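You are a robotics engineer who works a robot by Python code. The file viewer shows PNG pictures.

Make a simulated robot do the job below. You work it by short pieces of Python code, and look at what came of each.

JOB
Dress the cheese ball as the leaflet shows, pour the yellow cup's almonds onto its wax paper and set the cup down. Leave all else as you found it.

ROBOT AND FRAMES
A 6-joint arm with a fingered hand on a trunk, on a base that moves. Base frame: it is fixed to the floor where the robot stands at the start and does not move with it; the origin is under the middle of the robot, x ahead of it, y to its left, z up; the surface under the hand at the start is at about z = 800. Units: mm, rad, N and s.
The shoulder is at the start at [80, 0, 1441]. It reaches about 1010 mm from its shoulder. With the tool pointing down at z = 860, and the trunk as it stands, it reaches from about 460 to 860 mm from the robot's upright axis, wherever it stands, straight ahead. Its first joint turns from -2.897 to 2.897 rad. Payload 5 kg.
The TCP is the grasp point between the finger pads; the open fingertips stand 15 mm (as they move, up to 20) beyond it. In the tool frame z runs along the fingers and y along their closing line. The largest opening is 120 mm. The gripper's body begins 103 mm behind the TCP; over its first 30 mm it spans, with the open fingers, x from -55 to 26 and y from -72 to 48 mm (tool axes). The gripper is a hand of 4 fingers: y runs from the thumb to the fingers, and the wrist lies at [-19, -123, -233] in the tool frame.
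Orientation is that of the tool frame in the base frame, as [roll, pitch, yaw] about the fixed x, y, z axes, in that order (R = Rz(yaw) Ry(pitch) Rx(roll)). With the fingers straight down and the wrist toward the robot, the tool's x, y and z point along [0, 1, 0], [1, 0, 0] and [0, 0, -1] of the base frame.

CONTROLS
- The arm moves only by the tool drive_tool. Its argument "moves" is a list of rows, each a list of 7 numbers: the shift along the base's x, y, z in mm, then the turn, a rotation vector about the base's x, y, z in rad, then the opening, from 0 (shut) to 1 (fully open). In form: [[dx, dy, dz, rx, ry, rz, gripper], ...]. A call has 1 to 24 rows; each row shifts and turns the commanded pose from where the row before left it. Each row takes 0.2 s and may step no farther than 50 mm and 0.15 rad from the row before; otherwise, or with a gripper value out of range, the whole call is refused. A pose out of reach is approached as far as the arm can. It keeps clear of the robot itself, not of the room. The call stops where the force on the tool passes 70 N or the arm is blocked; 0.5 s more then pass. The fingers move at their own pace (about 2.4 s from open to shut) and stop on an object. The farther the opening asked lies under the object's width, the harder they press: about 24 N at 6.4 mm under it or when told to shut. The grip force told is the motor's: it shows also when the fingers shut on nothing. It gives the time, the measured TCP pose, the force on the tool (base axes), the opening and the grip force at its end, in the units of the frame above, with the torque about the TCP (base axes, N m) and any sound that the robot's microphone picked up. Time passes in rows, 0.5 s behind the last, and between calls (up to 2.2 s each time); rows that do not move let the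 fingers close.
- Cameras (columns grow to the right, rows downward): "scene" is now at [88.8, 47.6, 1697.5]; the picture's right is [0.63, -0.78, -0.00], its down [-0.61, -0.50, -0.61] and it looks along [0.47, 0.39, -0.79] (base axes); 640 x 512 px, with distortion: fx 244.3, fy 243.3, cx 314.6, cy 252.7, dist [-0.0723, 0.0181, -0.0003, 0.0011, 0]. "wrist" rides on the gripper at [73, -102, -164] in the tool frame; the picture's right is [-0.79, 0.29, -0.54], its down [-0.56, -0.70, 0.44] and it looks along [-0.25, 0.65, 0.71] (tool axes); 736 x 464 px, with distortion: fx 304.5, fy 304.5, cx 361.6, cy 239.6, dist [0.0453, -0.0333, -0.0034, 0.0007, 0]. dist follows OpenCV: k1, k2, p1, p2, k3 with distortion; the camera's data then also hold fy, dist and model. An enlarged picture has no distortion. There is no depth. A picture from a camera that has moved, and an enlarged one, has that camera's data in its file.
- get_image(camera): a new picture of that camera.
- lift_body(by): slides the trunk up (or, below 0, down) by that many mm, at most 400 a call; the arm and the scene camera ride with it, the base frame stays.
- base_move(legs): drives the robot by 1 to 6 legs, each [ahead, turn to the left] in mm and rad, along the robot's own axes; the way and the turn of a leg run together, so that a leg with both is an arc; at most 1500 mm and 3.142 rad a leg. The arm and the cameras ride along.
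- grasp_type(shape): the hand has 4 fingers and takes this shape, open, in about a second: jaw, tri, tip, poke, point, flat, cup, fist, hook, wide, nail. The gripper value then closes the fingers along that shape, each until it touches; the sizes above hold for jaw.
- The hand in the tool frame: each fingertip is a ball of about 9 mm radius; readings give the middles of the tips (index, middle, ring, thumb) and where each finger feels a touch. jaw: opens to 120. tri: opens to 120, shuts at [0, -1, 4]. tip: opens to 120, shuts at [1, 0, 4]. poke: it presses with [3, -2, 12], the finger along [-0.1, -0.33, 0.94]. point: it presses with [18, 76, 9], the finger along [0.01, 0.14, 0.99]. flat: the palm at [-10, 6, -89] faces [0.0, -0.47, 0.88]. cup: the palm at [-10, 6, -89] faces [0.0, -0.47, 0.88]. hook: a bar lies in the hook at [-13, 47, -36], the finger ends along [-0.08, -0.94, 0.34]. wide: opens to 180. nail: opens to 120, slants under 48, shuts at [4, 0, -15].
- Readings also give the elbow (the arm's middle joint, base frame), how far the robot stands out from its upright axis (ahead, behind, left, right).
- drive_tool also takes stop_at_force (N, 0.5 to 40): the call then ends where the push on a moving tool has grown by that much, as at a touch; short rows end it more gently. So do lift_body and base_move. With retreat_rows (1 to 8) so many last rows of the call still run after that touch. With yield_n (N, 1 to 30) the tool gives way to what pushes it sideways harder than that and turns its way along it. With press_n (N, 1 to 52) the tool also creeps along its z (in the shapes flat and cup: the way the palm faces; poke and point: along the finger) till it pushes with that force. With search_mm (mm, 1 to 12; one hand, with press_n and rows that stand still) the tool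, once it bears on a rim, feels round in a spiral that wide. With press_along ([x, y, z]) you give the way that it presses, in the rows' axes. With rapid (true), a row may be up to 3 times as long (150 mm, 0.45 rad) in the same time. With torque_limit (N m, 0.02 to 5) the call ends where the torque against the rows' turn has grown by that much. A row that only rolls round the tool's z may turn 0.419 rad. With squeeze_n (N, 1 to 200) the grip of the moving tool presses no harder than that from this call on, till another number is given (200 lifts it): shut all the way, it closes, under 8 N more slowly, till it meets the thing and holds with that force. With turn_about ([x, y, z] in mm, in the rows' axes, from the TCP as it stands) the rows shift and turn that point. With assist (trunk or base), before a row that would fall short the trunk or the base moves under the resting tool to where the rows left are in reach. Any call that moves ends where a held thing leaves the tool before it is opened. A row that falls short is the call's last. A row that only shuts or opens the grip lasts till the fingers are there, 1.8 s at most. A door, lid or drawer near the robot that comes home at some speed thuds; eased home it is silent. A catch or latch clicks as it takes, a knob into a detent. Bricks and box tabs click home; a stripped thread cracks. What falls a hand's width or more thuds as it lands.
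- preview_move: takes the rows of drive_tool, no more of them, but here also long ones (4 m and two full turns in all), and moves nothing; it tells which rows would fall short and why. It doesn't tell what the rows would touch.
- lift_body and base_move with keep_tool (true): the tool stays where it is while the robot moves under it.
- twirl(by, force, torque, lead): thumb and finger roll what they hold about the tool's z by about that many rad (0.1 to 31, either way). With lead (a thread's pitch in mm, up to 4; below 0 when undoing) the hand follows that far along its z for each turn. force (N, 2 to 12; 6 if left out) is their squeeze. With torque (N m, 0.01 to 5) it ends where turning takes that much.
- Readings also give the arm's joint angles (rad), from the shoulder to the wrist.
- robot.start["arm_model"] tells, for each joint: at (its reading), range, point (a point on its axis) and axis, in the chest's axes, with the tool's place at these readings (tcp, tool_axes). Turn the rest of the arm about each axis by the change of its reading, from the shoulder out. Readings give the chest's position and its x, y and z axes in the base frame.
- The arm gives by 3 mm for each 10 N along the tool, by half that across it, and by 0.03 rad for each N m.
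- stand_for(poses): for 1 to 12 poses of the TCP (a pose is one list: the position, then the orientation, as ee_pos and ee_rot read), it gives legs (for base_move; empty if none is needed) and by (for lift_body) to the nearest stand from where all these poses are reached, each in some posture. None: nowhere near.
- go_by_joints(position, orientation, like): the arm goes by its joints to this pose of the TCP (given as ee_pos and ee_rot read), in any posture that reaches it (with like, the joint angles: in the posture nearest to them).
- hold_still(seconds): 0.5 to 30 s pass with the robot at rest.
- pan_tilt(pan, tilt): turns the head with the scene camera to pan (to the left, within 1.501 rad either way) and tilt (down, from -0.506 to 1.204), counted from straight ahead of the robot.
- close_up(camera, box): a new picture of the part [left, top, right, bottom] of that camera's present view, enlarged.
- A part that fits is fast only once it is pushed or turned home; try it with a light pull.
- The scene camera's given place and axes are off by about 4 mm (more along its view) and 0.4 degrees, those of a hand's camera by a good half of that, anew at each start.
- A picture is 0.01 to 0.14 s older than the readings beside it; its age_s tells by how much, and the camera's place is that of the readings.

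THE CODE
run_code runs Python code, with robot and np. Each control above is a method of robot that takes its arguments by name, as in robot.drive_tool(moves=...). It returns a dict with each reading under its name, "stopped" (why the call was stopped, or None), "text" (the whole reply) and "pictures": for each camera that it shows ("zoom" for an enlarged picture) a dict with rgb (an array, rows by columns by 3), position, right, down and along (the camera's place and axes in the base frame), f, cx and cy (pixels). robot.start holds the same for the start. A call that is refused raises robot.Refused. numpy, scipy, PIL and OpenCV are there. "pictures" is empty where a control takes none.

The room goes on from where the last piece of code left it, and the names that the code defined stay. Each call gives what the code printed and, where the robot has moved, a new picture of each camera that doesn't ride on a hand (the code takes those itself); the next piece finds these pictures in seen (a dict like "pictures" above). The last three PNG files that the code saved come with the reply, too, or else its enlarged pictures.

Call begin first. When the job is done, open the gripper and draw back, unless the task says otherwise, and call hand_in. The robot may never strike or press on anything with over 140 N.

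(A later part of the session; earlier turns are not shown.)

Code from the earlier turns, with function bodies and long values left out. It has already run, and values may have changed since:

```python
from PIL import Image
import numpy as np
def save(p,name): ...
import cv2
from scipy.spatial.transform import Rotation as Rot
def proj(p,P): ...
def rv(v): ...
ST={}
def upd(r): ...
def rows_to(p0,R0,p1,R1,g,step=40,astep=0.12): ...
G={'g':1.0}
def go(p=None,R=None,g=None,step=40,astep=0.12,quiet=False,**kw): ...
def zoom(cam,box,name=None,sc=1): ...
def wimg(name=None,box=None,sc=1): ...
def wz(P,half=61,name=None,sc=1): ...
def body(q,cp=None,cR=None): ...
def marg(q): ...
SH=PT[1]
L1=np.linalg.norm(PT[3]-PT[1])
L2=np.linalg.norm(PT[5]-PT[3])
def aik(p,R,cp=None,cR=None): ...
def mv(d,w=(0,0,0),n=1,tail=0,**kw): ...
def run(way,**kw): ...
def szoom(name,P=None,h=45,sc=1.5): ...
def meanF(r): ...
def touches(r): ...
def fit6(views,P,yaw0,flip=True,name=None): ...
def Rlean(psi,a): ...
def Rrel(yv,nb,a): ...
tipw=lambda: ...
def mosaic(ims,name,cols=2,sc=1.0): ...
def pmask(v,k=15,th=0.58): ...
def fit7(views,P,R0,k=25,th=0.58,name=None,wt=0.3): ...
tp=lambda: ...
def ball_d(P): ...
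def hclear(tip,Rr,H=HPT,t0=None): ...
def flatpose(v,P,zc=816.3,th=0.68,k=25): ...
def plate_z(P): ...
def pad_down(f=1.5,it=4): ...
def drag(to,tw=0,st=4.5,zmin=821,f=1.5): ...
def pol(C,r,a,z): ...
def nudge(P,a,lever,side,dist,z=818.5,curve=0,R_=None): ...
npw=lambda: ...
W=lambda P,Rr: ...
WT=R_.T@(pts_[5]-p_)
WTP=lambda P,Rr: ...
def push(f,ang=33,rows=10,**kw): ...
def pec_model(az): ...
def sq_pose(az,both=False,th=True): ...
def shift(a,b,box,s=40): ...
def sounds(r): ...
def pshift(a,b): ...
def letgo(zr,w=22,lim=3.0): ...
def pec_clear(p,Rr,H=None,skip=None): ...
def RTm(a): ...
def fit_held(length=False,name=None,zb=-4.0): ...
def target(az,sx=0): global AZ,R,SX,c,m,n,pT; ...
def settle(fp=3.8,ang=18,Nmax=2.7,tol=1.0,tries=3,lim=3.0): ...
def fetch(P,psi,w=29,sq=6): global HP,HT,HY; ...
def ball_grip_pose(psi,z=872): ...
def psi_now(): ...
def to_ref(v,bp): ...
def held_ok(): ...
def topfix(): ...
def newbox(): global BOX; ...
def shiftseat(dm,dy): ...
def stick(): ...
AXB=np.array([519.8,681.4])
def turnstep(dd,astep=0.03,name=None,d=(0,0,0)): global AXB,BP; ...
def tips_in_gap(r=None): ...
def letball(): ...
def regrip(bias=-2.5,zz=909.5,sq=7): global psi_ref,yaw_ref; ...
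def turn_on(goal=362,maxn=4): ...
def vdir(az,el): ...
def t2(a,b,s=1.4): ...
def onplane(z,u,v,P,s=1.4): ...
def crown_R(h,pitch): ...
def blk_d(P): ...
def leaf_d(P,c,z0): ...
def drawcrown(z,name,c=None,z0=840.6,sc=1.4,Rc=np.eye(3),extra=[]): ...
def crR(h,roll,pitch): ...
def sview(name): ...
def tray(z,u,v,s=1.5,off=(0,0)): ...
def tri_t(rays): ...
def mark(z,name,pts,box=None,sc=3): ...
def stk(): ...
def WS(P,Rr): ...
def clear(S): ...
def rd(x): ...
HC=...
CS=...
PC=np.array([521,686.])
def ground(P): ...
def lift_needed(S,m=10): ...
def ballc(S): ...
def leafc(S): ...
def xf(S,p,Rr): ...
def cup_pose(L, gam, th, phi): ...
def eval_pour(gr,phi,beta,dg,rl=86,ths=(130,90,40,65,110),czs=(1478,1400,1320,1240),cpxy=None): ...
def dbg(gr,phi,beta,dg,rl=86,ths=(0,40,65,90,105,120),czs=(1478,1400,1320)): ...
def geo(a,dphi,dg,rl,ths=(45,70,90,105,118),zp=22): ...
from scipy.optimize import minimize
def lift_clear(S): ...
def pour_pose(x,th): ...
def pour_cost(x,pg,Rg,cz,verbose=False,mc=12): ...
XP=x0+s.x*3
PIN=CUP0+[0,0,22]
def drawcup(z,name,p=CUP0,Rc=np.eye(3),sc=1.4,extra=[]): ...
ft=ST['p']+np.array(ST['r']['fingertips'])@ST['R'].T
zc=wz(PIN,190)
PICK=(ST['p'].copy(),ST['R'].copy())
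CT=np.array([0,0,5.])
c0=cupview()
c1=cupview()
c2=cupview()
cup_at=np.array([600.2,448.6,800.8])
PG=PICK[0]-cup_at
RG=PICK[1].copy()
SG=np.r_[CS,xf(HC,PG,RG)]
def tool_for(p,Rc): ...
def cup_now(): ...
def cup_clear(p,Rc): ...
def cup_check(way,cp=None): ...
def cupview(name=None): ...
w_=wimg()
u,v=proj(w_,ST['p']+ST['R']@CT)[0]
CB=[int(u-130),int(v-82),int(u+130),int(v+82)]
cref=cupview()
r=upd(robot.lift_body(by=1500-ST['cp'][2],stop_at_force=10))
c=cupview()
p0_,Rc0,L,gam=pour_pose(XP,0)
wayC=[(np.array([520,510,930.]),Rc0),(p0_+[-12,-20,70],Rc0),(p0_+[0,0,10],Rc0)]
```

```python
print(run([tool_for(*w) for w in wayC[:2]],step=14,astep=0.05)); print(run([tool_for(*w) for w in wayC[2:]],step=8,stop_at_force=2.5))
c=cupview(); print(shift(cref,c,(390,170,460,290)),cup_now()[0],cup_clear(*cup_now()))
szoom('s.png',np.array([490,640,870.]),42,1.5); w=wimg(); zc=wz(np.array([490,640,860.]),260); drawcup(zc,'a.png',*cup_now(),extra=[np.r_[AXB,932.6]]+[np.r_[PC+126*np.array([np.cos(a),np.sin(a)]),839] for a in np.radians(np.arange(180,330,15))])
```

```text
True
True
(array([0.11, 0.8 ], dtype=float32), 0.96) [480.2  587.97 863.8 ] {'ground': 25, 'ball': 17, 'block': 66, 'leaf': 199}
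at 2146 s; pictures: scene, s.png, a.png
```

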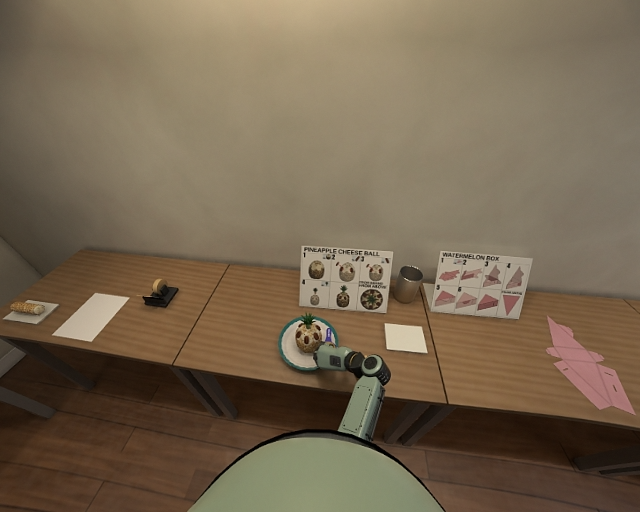

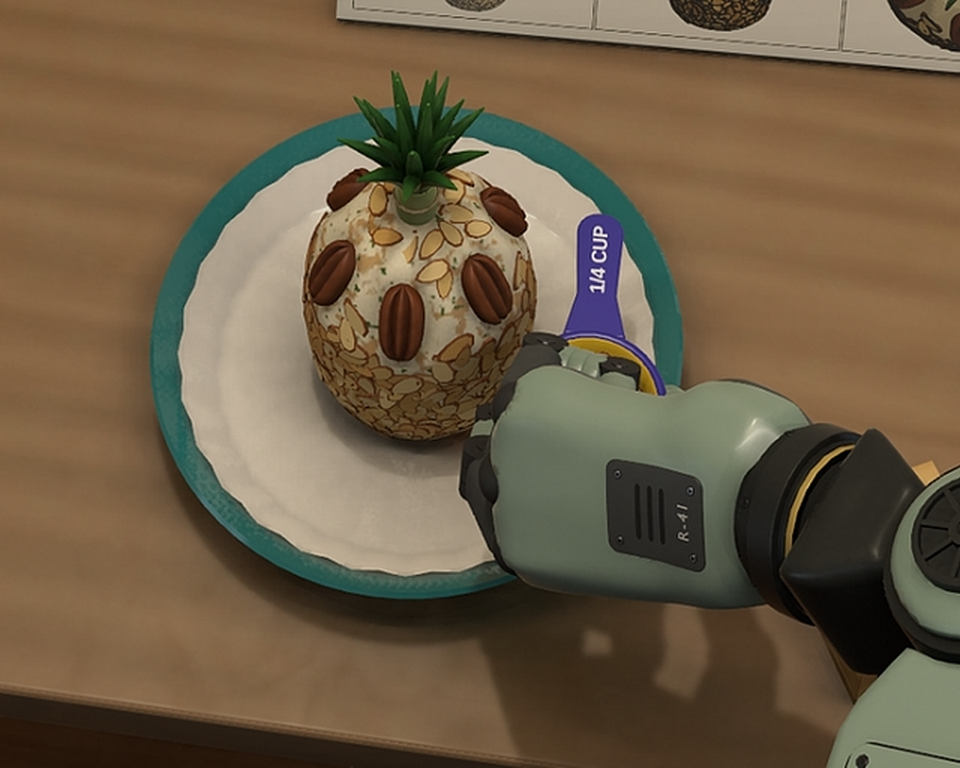

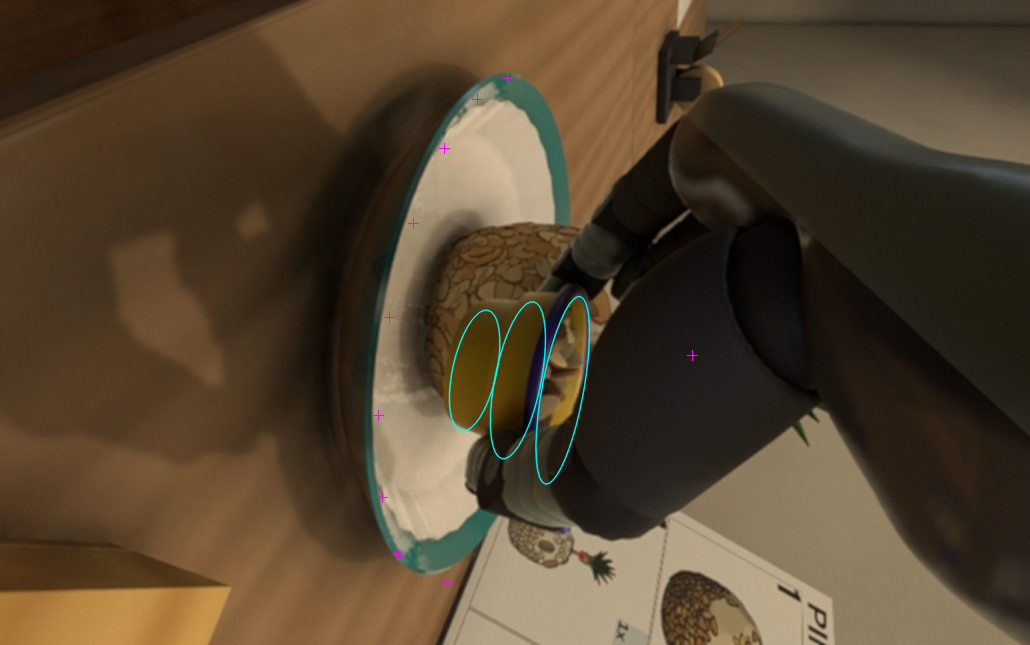

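```python
TH=[0.]
def pour_to(th1,astep=0.035,dth=12,off=(0,0,0)):
    n=int(np.ceil(abs(th1-TH[0])/dth)); rows=[]; p,Rr=ST['p'],ST['R']
    for th in np.linspace(TH[0],th1,n+1)[1:]:
        pc,Rc,L,gam=pour_pose(XP,th); p1,R1=tool_for(pc+np.array(off),Rc); rows+=rows_to(p,Rr,p1,R1,G['g'],6,astep); p,Rr=p1,R1
    while rows:
        r=upd(robot.drive_tool(moves=rows[:24],stop_at_force=3)); rows=rows[24:]
        if r['stopped'] or 'out of reach' in r['text']: print('STOP',r['text']); return False
    TH[0]=th1; pc,Rc=cup_now(); print('th',round(np.degrees(np.arccos(Rc[2,2])),1),cup_clear(pc,Rc),meanF(r),r['opening'],sounds(r),ST['q']); return True
def looks(k=''):
    zs=szoom(None,np.array([490,645,860.]),36); zc=wz(np.array([475,625,850.]),200)
    save(zs,'s.png'); Image.fromarray(cv2.resize(zc['rgb'],None,fx=1.4,fy=1.4,interpolation=cv2.INTER_CUBIC)).save('a.png'); Image.fromarray(cv2.resize(zs['rgb'],None,fx=1.5,fy=1.5,interpolation=cv2.INTER_CUBIC)).save('s.png')
    c=cupview(); print('slip',shift(cref,c,(340,130,450,310)))
if pour_to(30): pour_to(48,0.025)
looks()
```

```text
th 30.0 {'ground': 12, 'ball': 21, 'block': 65, 'leaf': 192} [-0.2  0.1 -0.4] 45.5 [] [ 0.1  -0.01  0.    1.74  0.38 -1.28 -2.26]
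th 47.9 {'ground': 12, 'ball': 15, 'block': 74, 'leaf': 190} [ 0.1 -0.6 -0.7] 45.5 [] [-0.1   0.01  0.    1.73  0.01 -1.32 -2.13]
slip (array([ 0.6 , -1.29], dtype=float32), 0.82)
at 2155 s; pictures: scene, a.png, s.png
```

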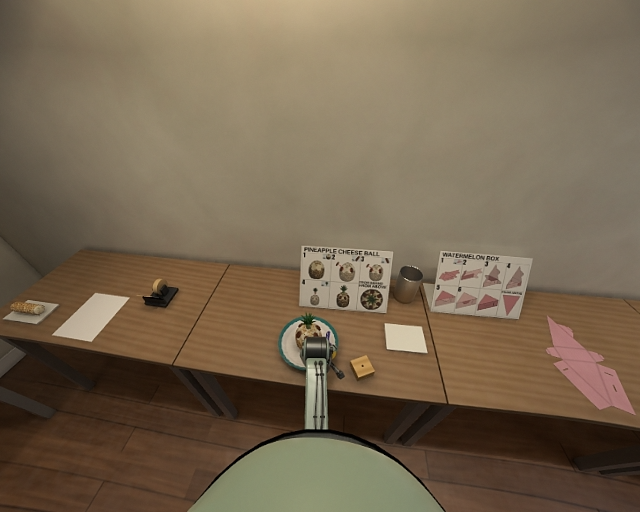

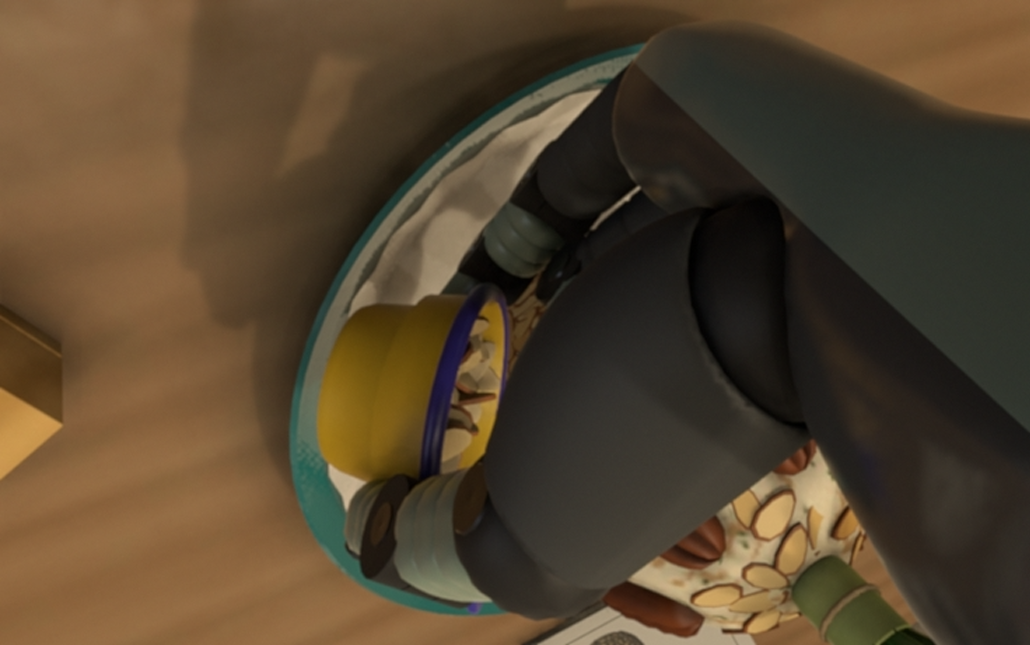

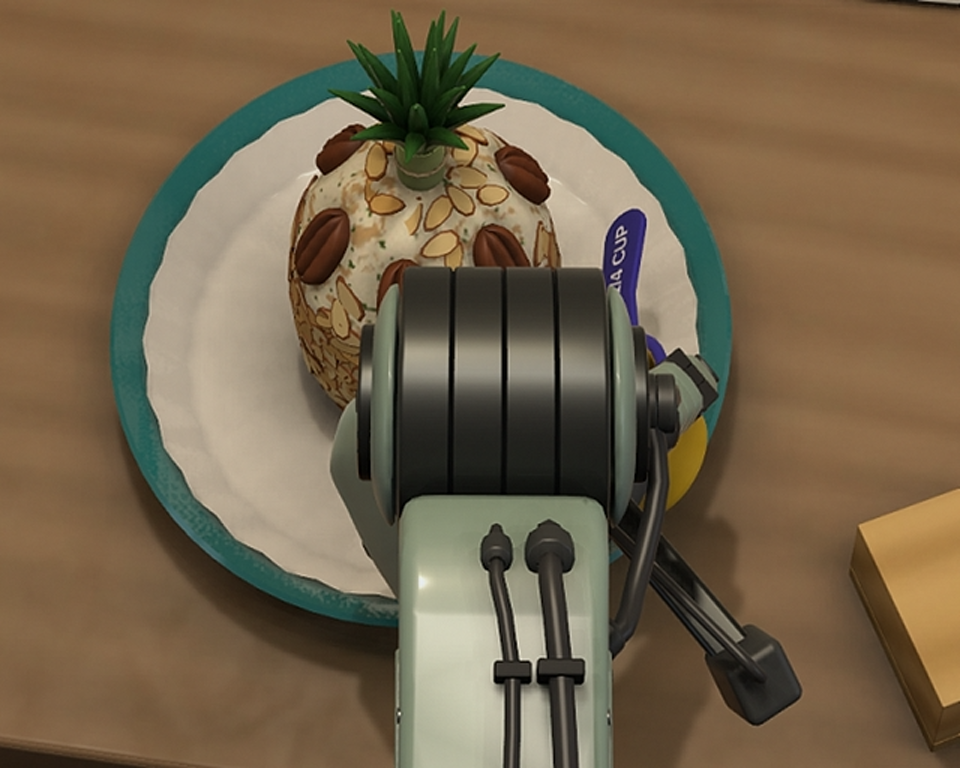

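```python
pour_to(64,0.02)
r=upd(robot.hold_still(seconds=1)); print(meanF(r),sounds(r))
looks()
```

```text
th 64.0 {'ground': 9, 'ball': 12, 'block': 84, 'leaf': 193} [ 0.1 -0.1 -0.1] 45.5 [] [-0.25  0.07  0.    1.66 -0.27 -1.42 -2.07]
[-0.05 -0.2  -0.38] []
slip (array([ 1.21, -0.95], dtype=float32), 0.61)
at 2164 s; pictures: scene, a.png, s.png
```

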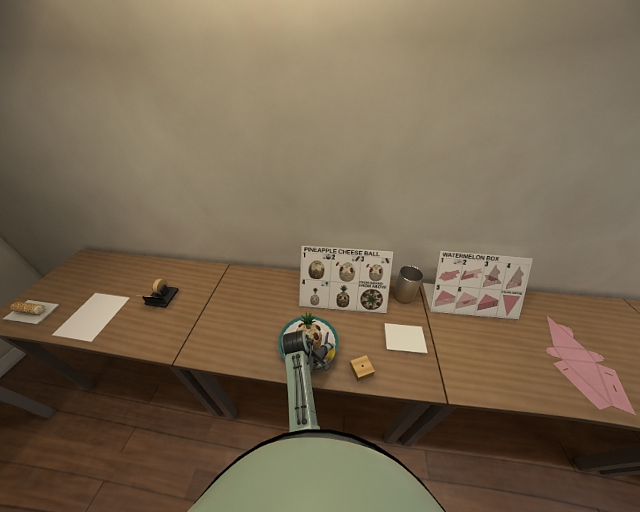

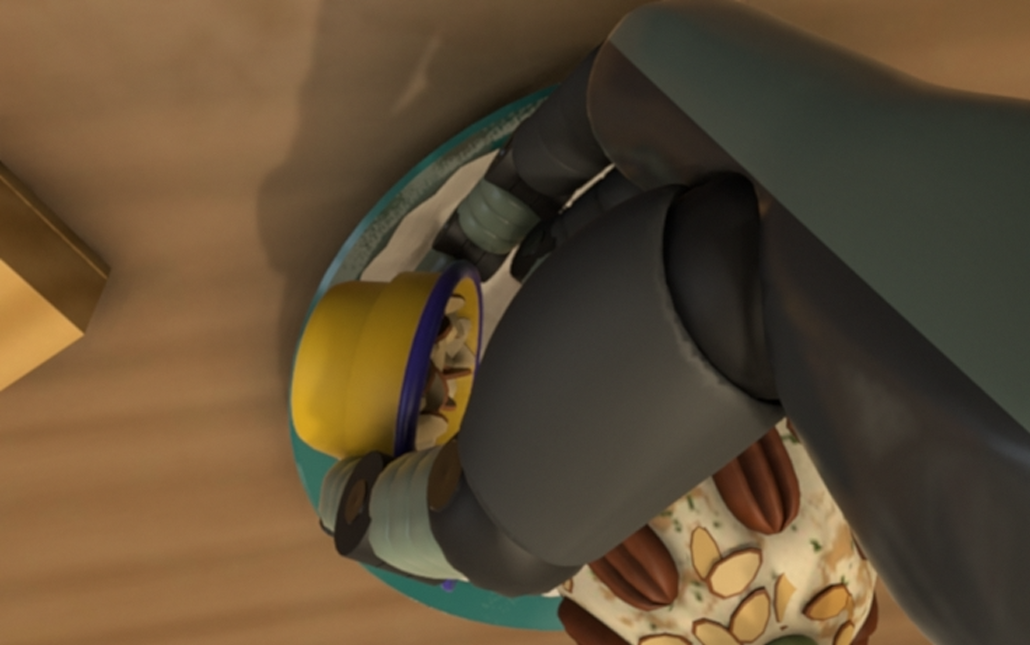

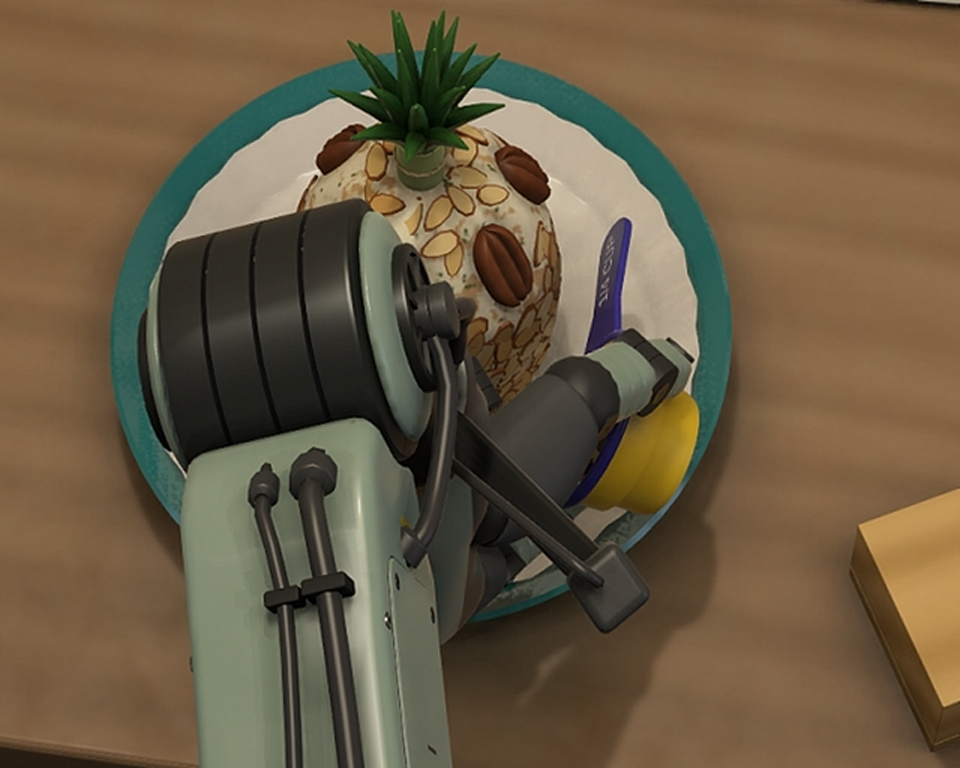

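```python
pour_to(82,0.02)
r=upd(robot.hold_still(seconds=1)); print(meanF(r),sounds(r))
looks()
```

```text
th 82.1 {'ground': 10, 'ball': 13, 'block': 86, 'leaf': 195} [ 0.1 -0.1  0.1] 45.2 [] [-0.38  0.16  0.    1.48 -0.54 -1.55 -2.05]
[ 0.15  0.1  -0.35] []
slip (array([-148.02,   16.11], dtype=float32), 0.5)
at 2172 s; pictures: scene, a.png, s.png
```

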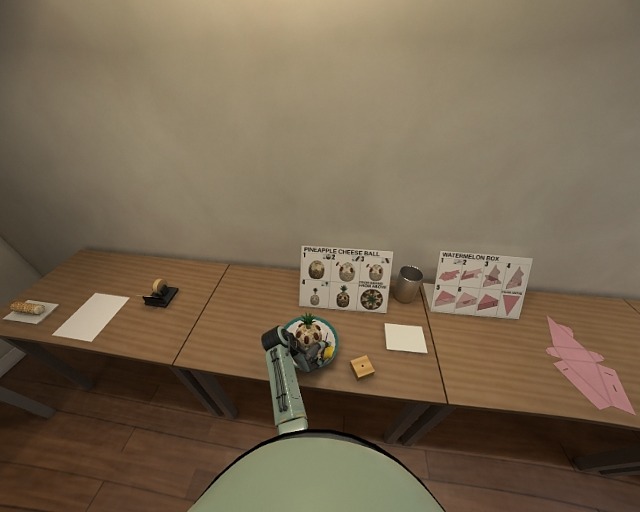

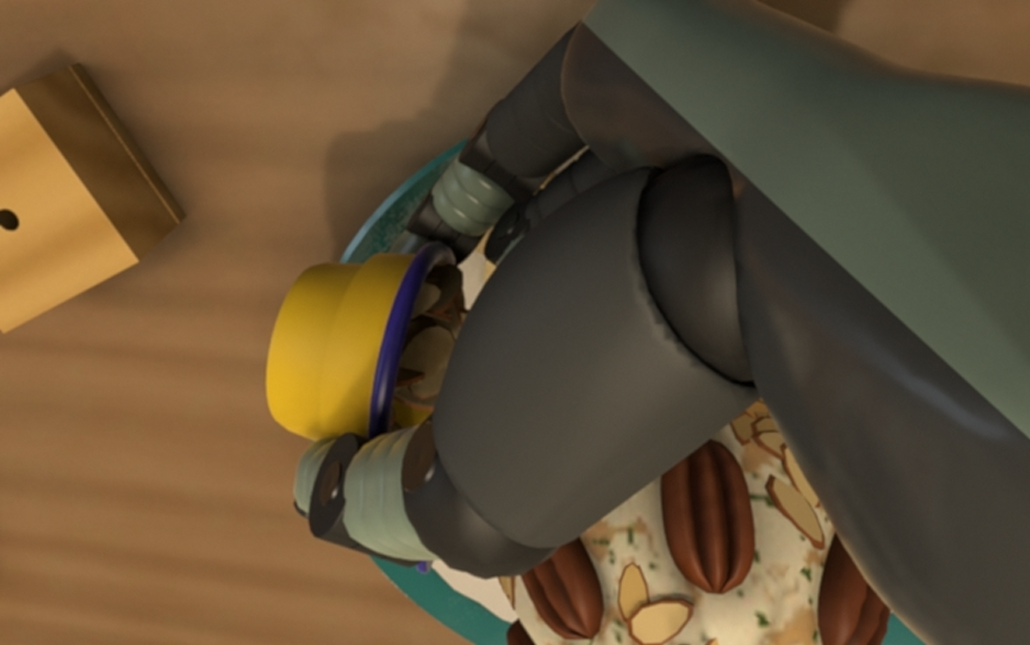

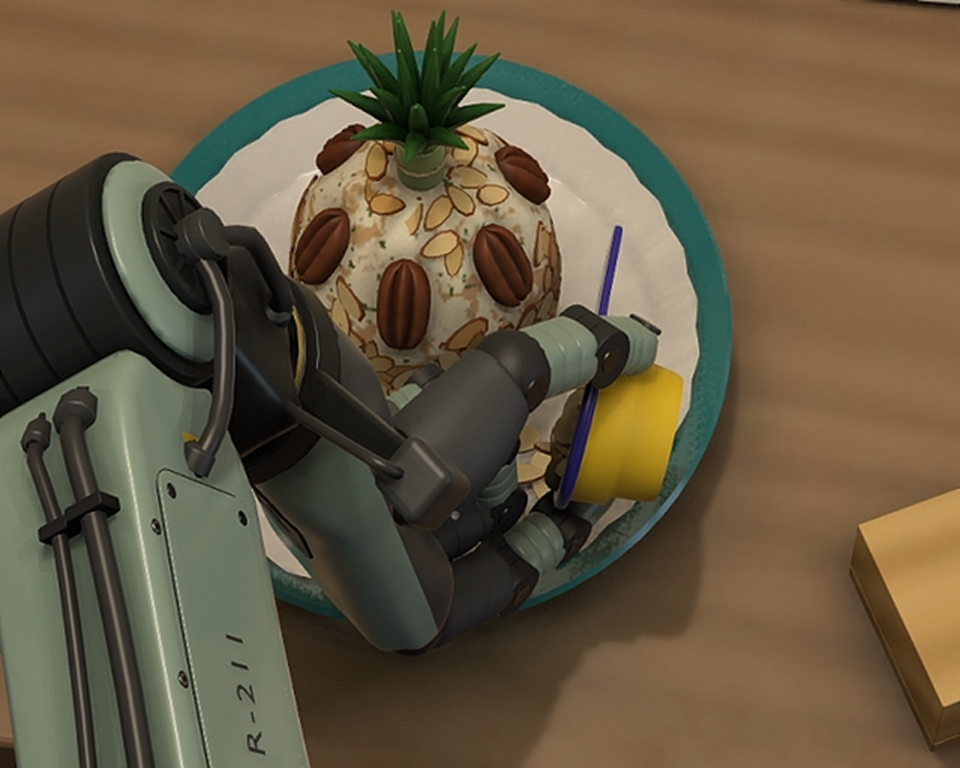

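```python
pour_to(97,0.016)
r=upd(robot.hold_still(seconds=1)); print(meanF(r),sounds(r))
looks()
for th in (97,112,122):
    S=xf(SG,*pour_pose(XP,th)[:2]); d=np.array([ballc(S[i:i+1]) for i in range(len(S))]); g=np.array([lift_clear(S[i:i+1]) for i in range(len(S))]); o=np.argsort(d)[:4]; o2=np.argsort(g)[:4]
    print(th,[(int(i-len(CS)),round(d[i])) for i in o],[(int(i-len(CS)),round(g[i])) for i in o2])
```

```text
th 96.8 {'ground': 13, 'ball': 14, 'block': 89, 'leaf': 197} [0.3 0.9 0.2] 45.2 [] [-0.47  0.25  0.    1.26 -0.74 -1.64 -2.02]
[ 0.17 -0.19 -0.84] []
slip (array([171.19,  39.35], dtype=float32), 0.53)
97 [(-9, 13), (-12, 14), (12, 14), (-8, 14)] [(2, 16), (4, 16), (0, 17), (16, 18)]
112 [(-12, 13), (-9, 14), (-15, 14), (12, 14)] [(16, 12), (17, 23), (4, 25), (2, 26)]
122 [(-12, 14), (-15, 14), (12, 14), (-9, 16)] [(16, 11), (17, 17), (10, 28), (4, 33)]
at 2177 s; pictures: scene, a.png, s.png
```

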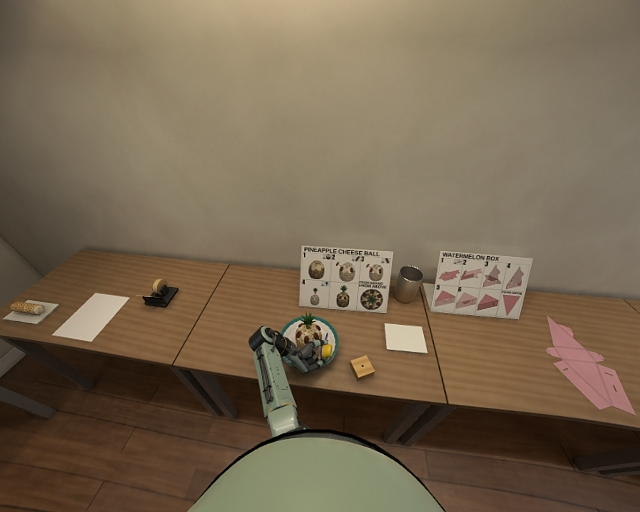

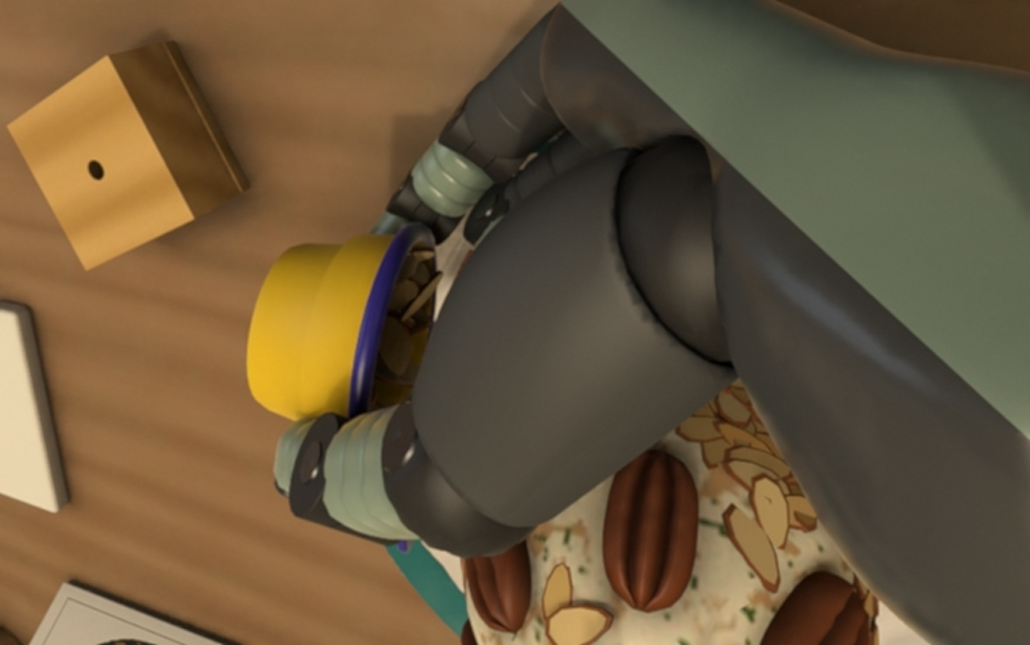

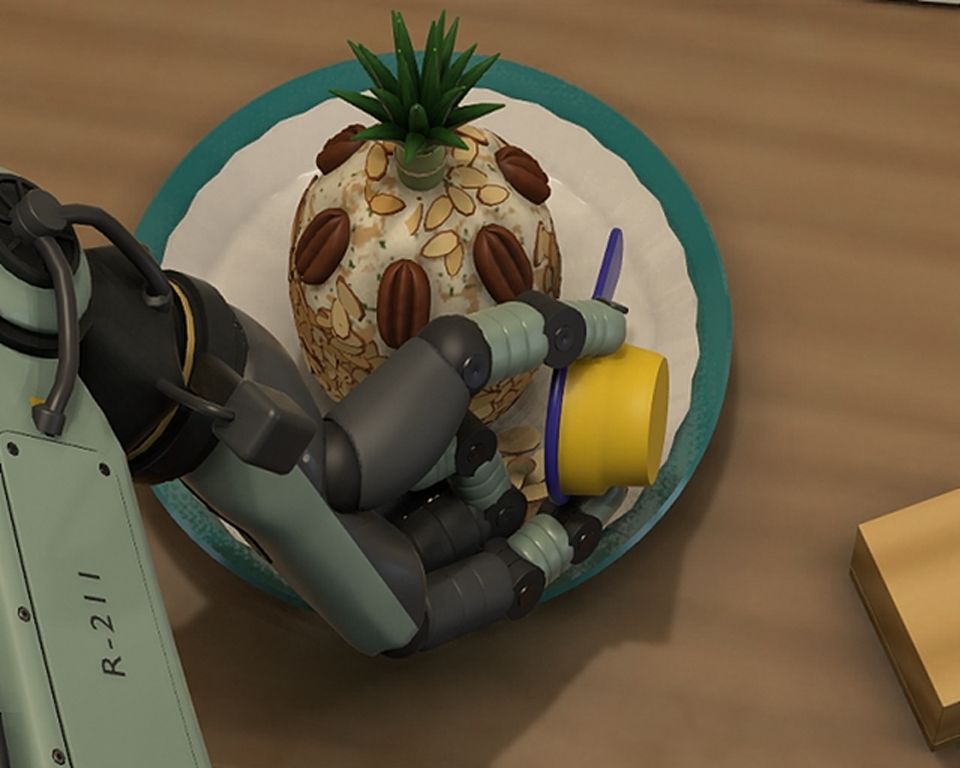

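```python
HX=np.array([[-36,38,-88,15],[-47,38,-100,10],[-47,36,-115,10],[-48,20,-125,10],[-50,0,-140,10],[-50,-25,-155,10],[-14,42,-92,14],[-36,34,-60,12]],float)
SG=np.r_[CS,xf(np.r_[HC,HX],PG,RG)]
for th in (97,105,112,122):
    S=xf(SG,*pour_pose(XP,th)[:2])[-8:]; print(th,[round(lift_clear(S[i:i+1])) for i in range(8)],[round(ballc(S[i:i+1])) for i in range(8)],S[1,:3].round(),np.linalg.norm(S[1,:2]-PC).round())
```

```text
97 [19, 22, 29, 45, 66, 92, 27, 24] [54, 63, 74, 75, 81, 93, 73, 37] [397. 689. 871.] 124.0
105 [14, 16, 21, 36, 55, 80, 26, 22] [55, 63, 75, 76, 81, 91, 74, 39] [396. 688. 865.] 125.0
112 [12, 11, 16, 29, 46, 68, 25, 20] [56, 64, 75, 76, 81, 90, 74, 40] [396. 687. 860.] 125.0
122 [9, 6, 9, 19, 33, 52, 25, 19] [57, 64, 74, 75, 81, 88, 75, 42] [396. 684. 855.] 125.0
at 2177 s; pictures: none, as the robot has not moved
```

```python
pour_to(111,0.016,off=(1,1,2))
r=upd(robot.hold_still(seconds=1.5)); print(meanF(r),sounds(r))
looks()
```

```text
th 111.1 {'ground': 16, 'ball': 12, 'block': 101, 'leaf': 204} [-0.3  0.3  0. ] 45.2 [] [-0.53  0.39  0.    0.96 -0.89 -1.74 -1.95]
[-0.13  0.05 -0.37] []
slip (array([157.12,  15.33], dtype=float32), 0.53)
at 2182 s; pictures: scene, a.png, s.png
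```

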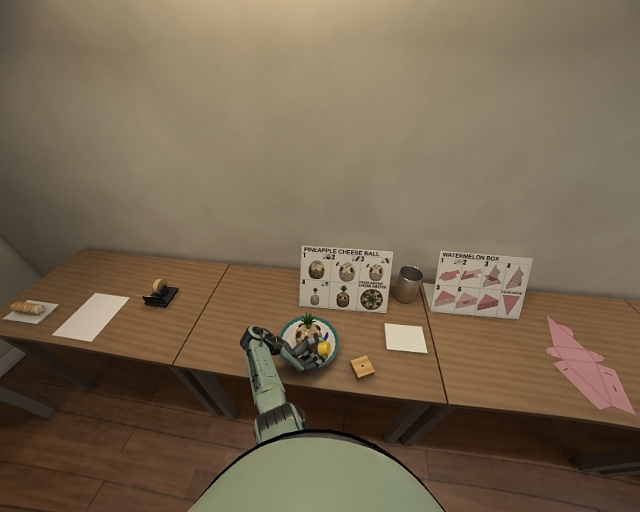

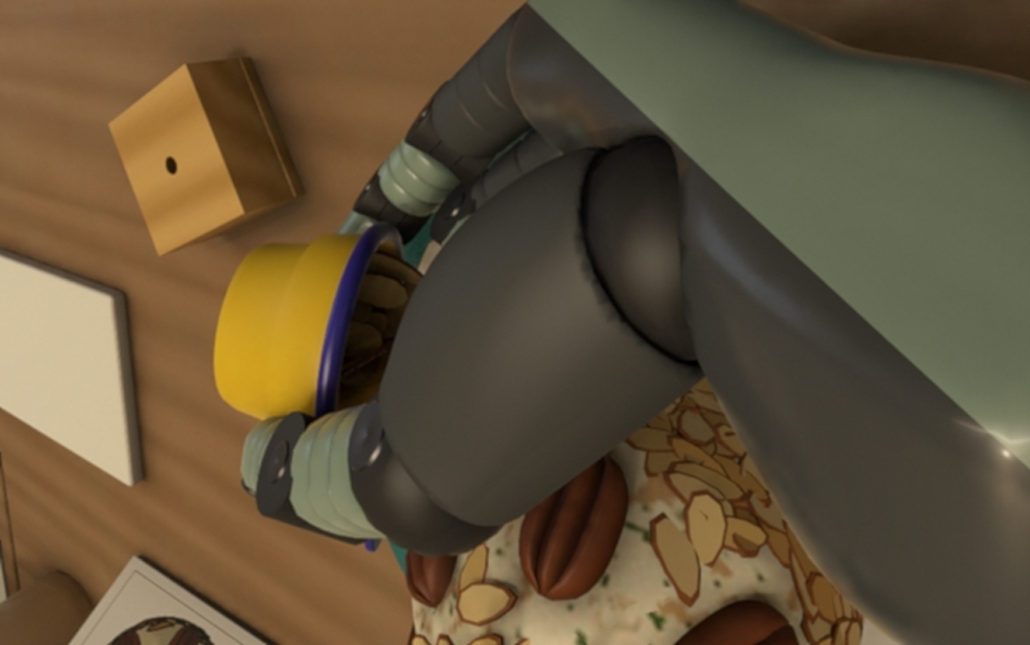

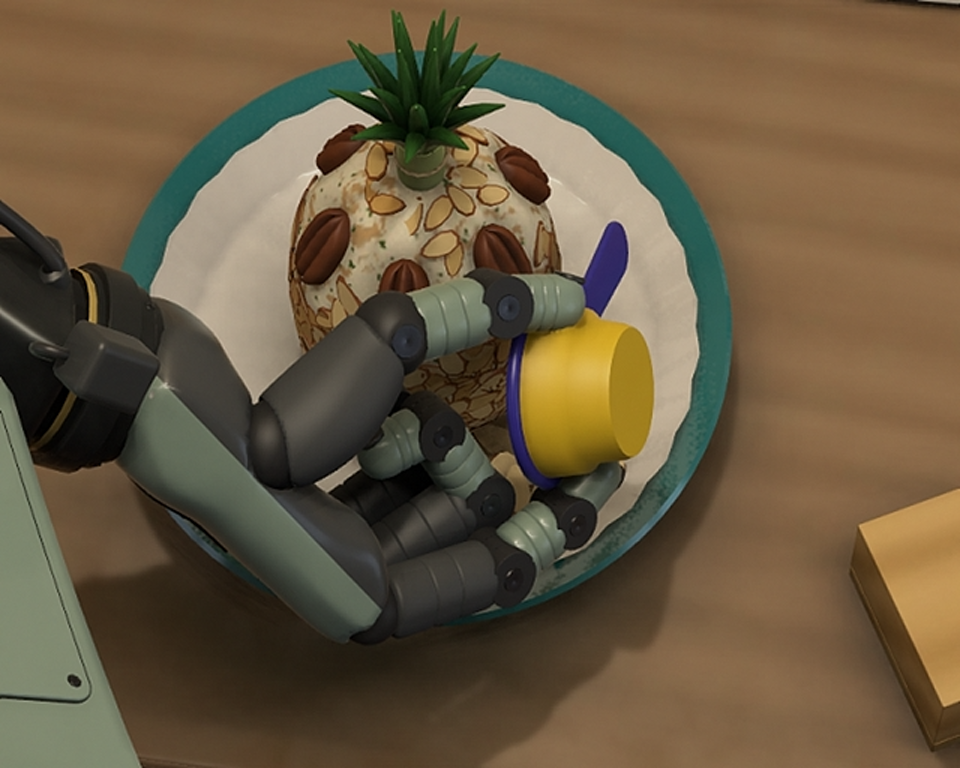

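```python
zs=szoom(None,np.array([490,645,860.]),36); zs['tp']=ST['p']; zs['tR']=ST['R']
off=(-3.0,2.0)
def onx(u,v,x):
    o,d=tray(zs,u,v,off=(0,0)); return (o+d*(x-o[0])/d[0]).round(0)
print('idx tip',onx(603,480,0),ST['r']['fingertips'][0],'mid tip',onx(380,457,-11.6),ST['r']['fingertips'][1],'mid DIP',onx(440,434,-3),'mid PIP',onx(491,502,-3),'idx PIP',onx(513,578,10),'idx MCP',onx(372,620,10))
print(proj(zs,np.array([ST['p']+ST['R']@np.array(ST['r']['fingertips'][k]) for k in range(4)]))*1.5)
```

```text
idx tip [ 0. 34.  9.] [0.3, 32.6, 5.5] mid tip [-12.  -4. -68.] [-11.6, -3.0, -70.1] mid DIP [ -3.  -7. -48.] mid PIP [ -3.  25. -34.] idx PIP [ 10.  47. -37.] idx MCP [ 10.  38. -91.]
[[594.97 479.33]
 [376.37 460.57]
 [330.51 442.81]
 [552.81 311.58]]
at 2182 s; pictures: 3007_zoom.png
```

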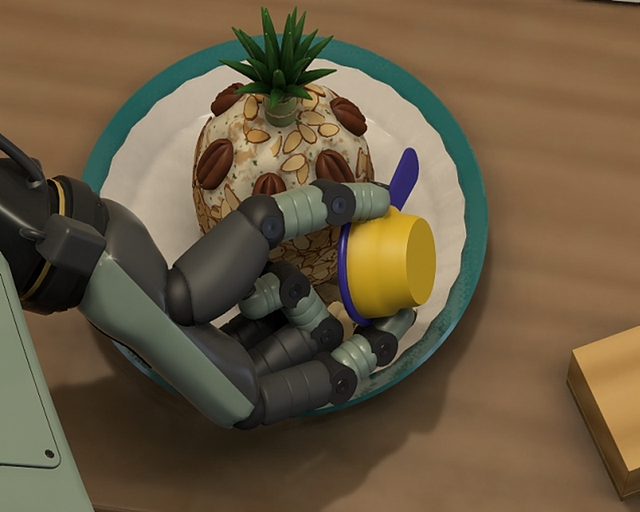

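```python
HC2=HC.copy(); HC2[10:16]=[[-35,21,-42,12],[-35,6,-49,11],[-34,-9,-57,12],[-12,23,-37,12],[-12,8,-43,11],[-12,-8,-50,12]]; HC2[16]=[-36,30,-66,13]
HC2=np.r_[HC2,[[-33,-5,-78,10],[-12,-3,-70,10]],HX[:7]]
SG=np.r_[CS,xf(HC2,PG,RG)]
def pose5(x,th):
    rl,z,gam,phi,beta=x; L=np.r_[PC+rl*np.array([np.cos(np.radians(beta)),np.sin(np.radians(beta))]),z]
    return cup_pose(L,np.radians(beta+180+gam),np.radians(th),np.radians(phi))
def cost5(x,th,xp,verbose=False):
    p,Rc=pose5(x,th); S=xf(SG,p,Rc); g=lift_clear(S); b=ballc(S); s=aik(*tool_for(p,Rc)); m_=min(marg(s[0]),s[0][3]-0.35) if s else -0.5
    if verbose: print(th,x.round(1),'ground',round(g),'ball',round(b),'marg',round(m_,2),None if not s else s[0].round(2))
    return max(0,11-g)**2+max(0,13-b)**2+(max(0,0.15-m_)*60)**2+(x[1]-850)*0.25+max(0,x[0]-82)**2*0.04+abs(x[2])*0.03+0.02*np.sum((x[2:]-xp[2:])**2)
t=(111-45)/77; b=np.array([(1-t)**2,2*t*(1-t),t*t]); xp=np.r_[[b@XP[3*i:3*i+3] for i in range(4)],XP[12]]; cost5(xp,111,xp,True); X5={111:xp.copy()}
for th in (116,122,128,134,140):
    s=minimize(lambda u:cost5(xp+u*3,th,xp),np.zeros(5),method='BFGS',options={'maxiter':40,'eps':0.02}); xp=xp+s.x*3; X5[th]=xp.copy(); cost5(xp,th,xp,True)
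```

```text
111 [ 98.5 875.1  40.8  81.9 236.7] ground 12 ball 13 marg 0.27 [-0.53  0.39  0.    0.95 -0.88 -1.73 -1.95]
116 [ 96.  876.1  41.6  74.5 236.1] ground 12 ball 13 marg 0.23 [-0.53  0.53  0.    0.68 -0.87 -1.78 -1.93]
122 [ 92.8 898.5  37.7  82.7 235.6] ground 18 ball 12 marg 0.17 [-0.56  0.59  0.    0.52 -0.97 -1.78 -1.77]
128 [ 92.6 905.4  37.9  84.  234.7] ground 13 ball 12 marg -0.5 None
134 [ 90.4 912.6  39.2  83.6 233.8] ground 11 ball 13 marg -0.5 None
140 [ 88.7 918.2  41.4  79.5 233.1] ground 11 ball 13 marg -0.5 None
at 2182 s; pictures: none, as the robot has not moved
```

```python
def cost5(x,th,xp,cz,verbose=False):
    cp=ST['cp'].copy(); cp[2]=cz
    p,Rc=pose5(x,th); S=xf(SG,p,Rc); g=lift_clear(S); b=ballc(S); tpz,tR=tool_for(p,Rc); s=aik(tpz,tR,cp)
    D=np.linalg.norm(ST['cR'].T@(tpz+tR@WT-cp)-SH); st=(L1+L2)-D
    m_=marg(s[0]) if s else 0.1
    if verbose: print(th,x.round(1),'ground',round(g),'ball',round(b),'marg',round(m_,2),'stretch',round(st),None if not s else s[0].round(2))
    return max(0,11-g)**2+max(0,13-b)**2+(max(0,0.1-m_)*80)**2+max(0,14-st)**2+(x[1]-850)*0.25+max(0,x[0]-82)**2*0.04+abs(x[2])*0.03+0.02*np.sum((x[2:]-xp[2:])**2)
PL={}
for cz in (1475,1452):
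    print(cz); xp=X5[111].copy(); PL[cz]={111:xp.copy()}
    for th in (116,122,128,134):
        s=minimize(lambda u:cost5(xp+u*3,th,xp,cz),np.zeros(5),method='BFGS',options={'maxiter':40,'eps':0.02}); xp=xp+s.x*3; PL[cz][th]=xp.copy(); cost5(xp,th,xp,cz,True)
```

```text
1475
116 [ 96.  876.1  41.6  74.5 236.1] ground 12 ball 13 marg 0.16 stretch 36 [-0.53  0.48  0.    0.83 -0.89 -1.85 -2.01]
122 [ 96.4 883.3  42.   71.9 236. ] ground 11 ball 12 marg 0.15 stretch 14 [-0.54  0.58  0.    0.6  -0.92 -1.86 -1.95]
128 [ 95.3 894.8  43.8  67.2 242.5] ground 17 ball 12 marg 0.15 stretch 13 [-0.55  0.57  0.    0.59 -1.03 -1.86 -2.06]
134 [ 89.5 910.9  45.1  64.3 248.9] ground 26 ball 12 marg 0.16 stretch 15 [-0.57  0.53  0.    0.61 -1.16 -1.85 -2.15]
1452
116 [ 96.  876.1  41.6  74.5 236.1] ground 12 ball 13 marg 0.11 stretch 51 [-0.53  0.46  0.    0.95 -0.91 -1.9  -2.09]
122 [ 96.4 883.3  41.8  72.4 238.8] ground 11 ball 12 marg 0.1 stretch 37 [-0.54  0.49  0.    0.84 -0.98 -1.91 -2.1 ]
128 [ 96.5 891.1  42.4  70.3 241.2] ground 11 ball 12 marg 0.1 stretch 25 [-0.56  0.52  0.    0.73 -1.06 -1.91 -2.1 ]
134 [ 92.3 905.5  43.3  69.3 243. ] ground 17 ball 12 marg 0.09 stretch 16 [-0.57  0.55  0.    0.63 -1.14 -1.91 -2.09]
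at 2182 s; pictures: none, as the robot has not moved
```

```python
r=upd(robot.lift_body(by=-22,keep_tool=True,stop_at_force=3)); print(r['stopped'],ST['cp'],cup_clear(*cup_now()),ST['q'])
def go5(th,x,astep=0.016):
    r=go(*tool_for(*pose5(x,th)),step=3,astep=astep,quiet=True,stop_at_force=3); pc,Rc=cup_now()
    print('th',round(np.degrees(np.arccos(Rc[2,2])),1),cup_clear(pc,Rc),meanF(r),r['opening'],sounds(r),ST['q']); return not r['stopped'] and 'out of reach' not in r['text']
if go5(116,PL[1475][116]): go5(122,PL[1475][122])
r=upd(robot.hold_still(seconds=1.5)); print(meanF(r),sounds(r))
looks(); c=cupview('c.png')
```

```text
None [ -88.1  441.7 1477.1] {'ground': 16, 'ball': 12, 'block': 101, 'leaf': 204} [-0.53  0.37  0.    1.06 -0.9  -1.79 -2.02]
th 115.8 {'ground': 12, 'ball': 12, 'block': 105, 'leaf': 204} [0.4 0.1 0.1] 45.2 [] [-0.53  0.48  0.    0.83 -0.89 -1.84 -2.  ]
th 122.2 {'ground': 12, 'ball': 11, 'block': 111, 'leaf': 208} [-0.9  0.7  0.1] 45.2 [] [-0.54  0.59  0.    0.58 -0.92 -1.86 -1.95]
[ 0.04  0.26 -0.17] []
slip (array([155.85,  -8.39], dtype=float32), 0.5)
at 2190 s; pictures: scene, a.png, s.png, c.png
```

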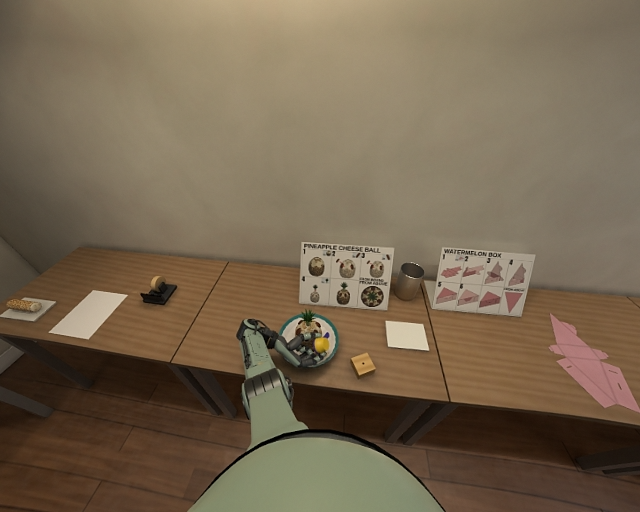

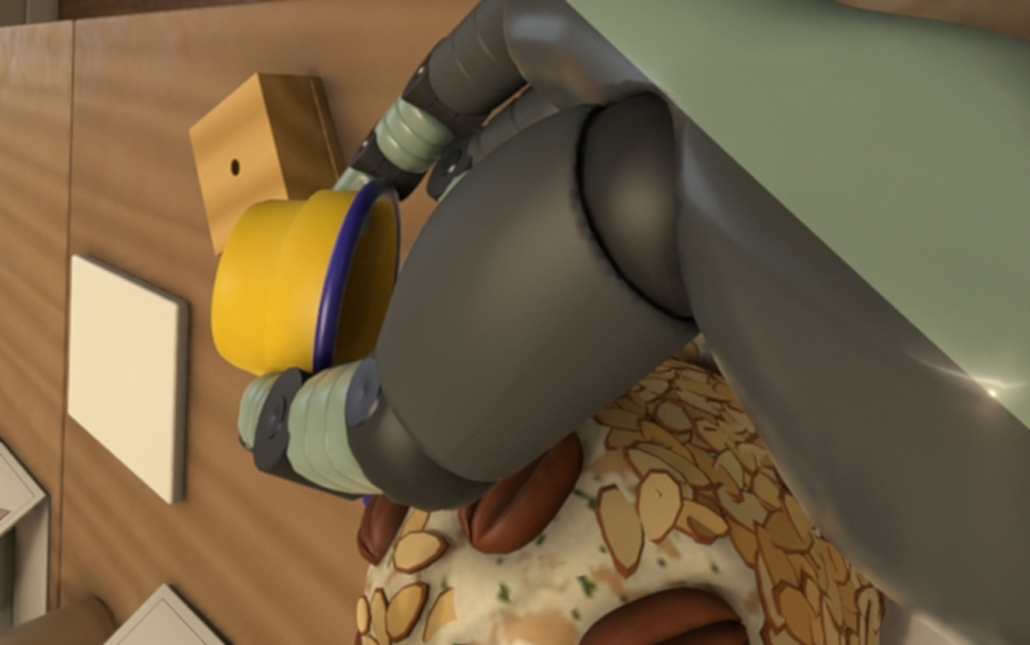

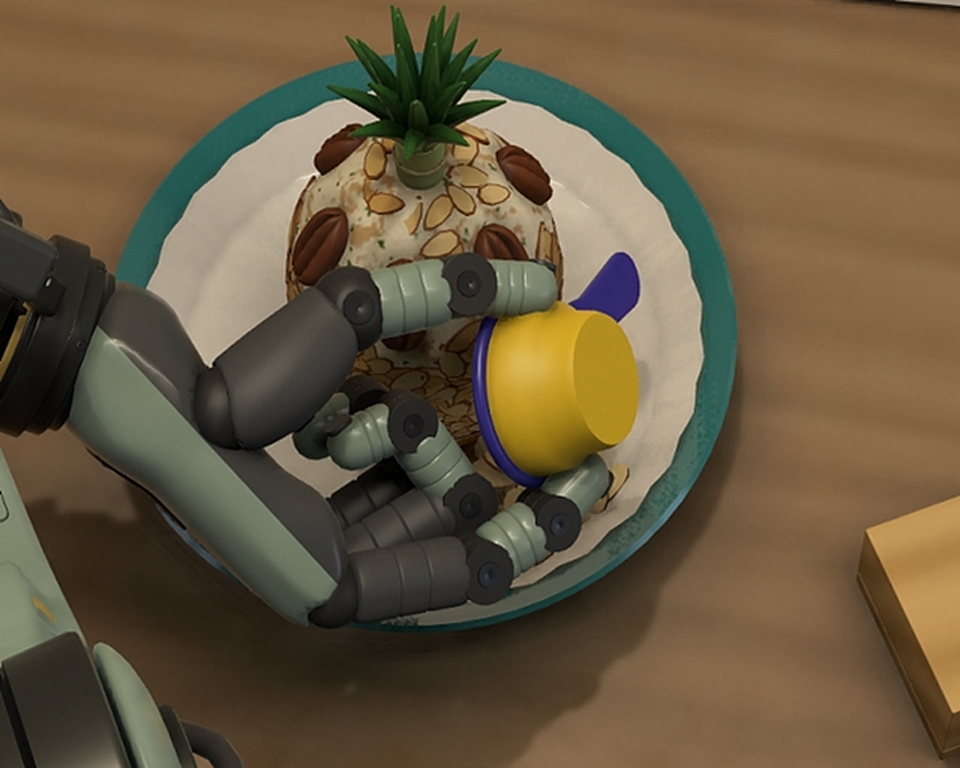

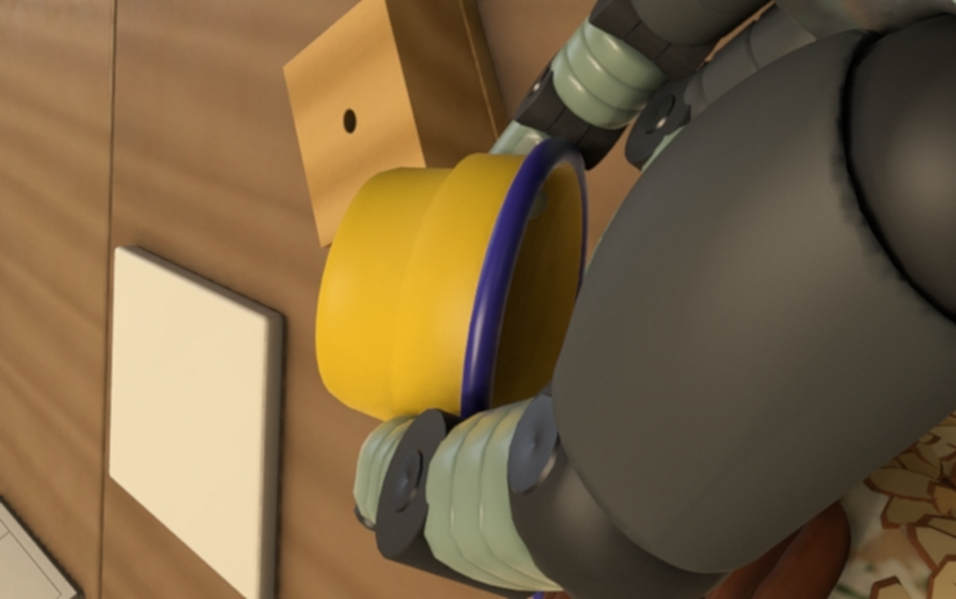

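```python
ok=go5(128,PL[1475][128]); r=upd(robot.hold_still(seconds=1.5)); print(meanF(r),sounds(r))
szoom('s0.png',np.array([490,645,860.]),36,1.2)
back=[]
for th,dz in ((118,16),(105,20),(90,22),(70,24),(45,26),(20,30),(0,34)):
    p,Rc,L,gam=pour_pose(XP,th); back.append((p+np.array([-4,-6,dz]),Rc))
if ok and cup_check(back):
    print(run([tool_for(*w) for w in back[:3]],step=6,astep=0.04,stop_at_force=3)); szoom('s1.png',np.array([490,645,860.]),36,1.2)
    print(run([tool_for(*w) for w in back[3:]],step=8,astep=0.07,stop_at_force=3))
looks()
```

```text
th 128.1 {'ground': 16, 'ball': 14, 'block': 107, 'leaf': 206} [-0.9  0.3  0.2] 45.2 [] [-0.55  0.56  0.    0.58 -1.03 -1.85 -2.05]
[-0.01  0.29 -0.26] []
   [464. 581. 940.] marg 0.14 {'ground': 17, 'ball': 14, 'block': 106, 'leaf': 206, 'arm_leaf': 319, 'arm_ball': 117, 'arm_table': 99} [-0.54  0.4   0.    0.98 -0.97 -1.86 -2.03]
   [467. 574. 930.] marg 0.15 {'ground': 24, 'ball': 19, 'block': 101, 'leaf': 213, 'arm_leaf': 349, 'arm_ball': 115, 'arm_table': 135} [-0.51  0.29  0.    1.28 -0.85 -1.79 -2.09]
   [470. 567. 917.] marg 0.21 {'ground': 33, 'ball': 19, 'block': 94, 'leaf': 209, 'arm_leaf': 377, 'arm_ball': 115, 'arm_table': 179} [-0.43  0.19  0.    1.52 -0.66 -1.71 -2.11]
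   [473. 562. 901.] marg 0.3 {'ground': 27, 'ball': 17, 'block': 88, 'leaf': 206, 'arm_leaf': 403, 'arm_ball': 118, 'arm_table': 221} [-0.29  0.09  0.    1.74 -0.36 -1.59 -2.12]
   [476. 564. 888.] marg 0.42 {'ground': 27, 'ball': 18, 'block': 84, 'leaf': 205, 'arm_leaf': 432, 'arm_ball': 133, 'arm_table': 263} [-0.06  0.01  0.    1.87  0.07 -1.44 -2.13]
   [476. 569. 885.] marg 0.57 {'ground': 33, 'ball': 21, 'block': 78, 'leaf': 205, 'arm_leaf': 449, 'arm_ball': 160, 'arm_table': 253} [ 0.21 -0.01  0.    1.85  0.58 -1.42 -2.28]
   [474. 579. 887.] marg 0.57 {'ground': 41, 'ball': 26, 'block': 76, 'leaf': 212, 'arm_leaf': 433, 'arm_ball': 201, 'arm_table': 202} [ 0.39  0.01  0.    1.71  0.97 -1.44 -2.39]
True
True
slip (array([ 1.12, -1.41], dtype=float32), 0.84)
at 2206 s; pictures: scene, s1.png, a.png, s.png
```

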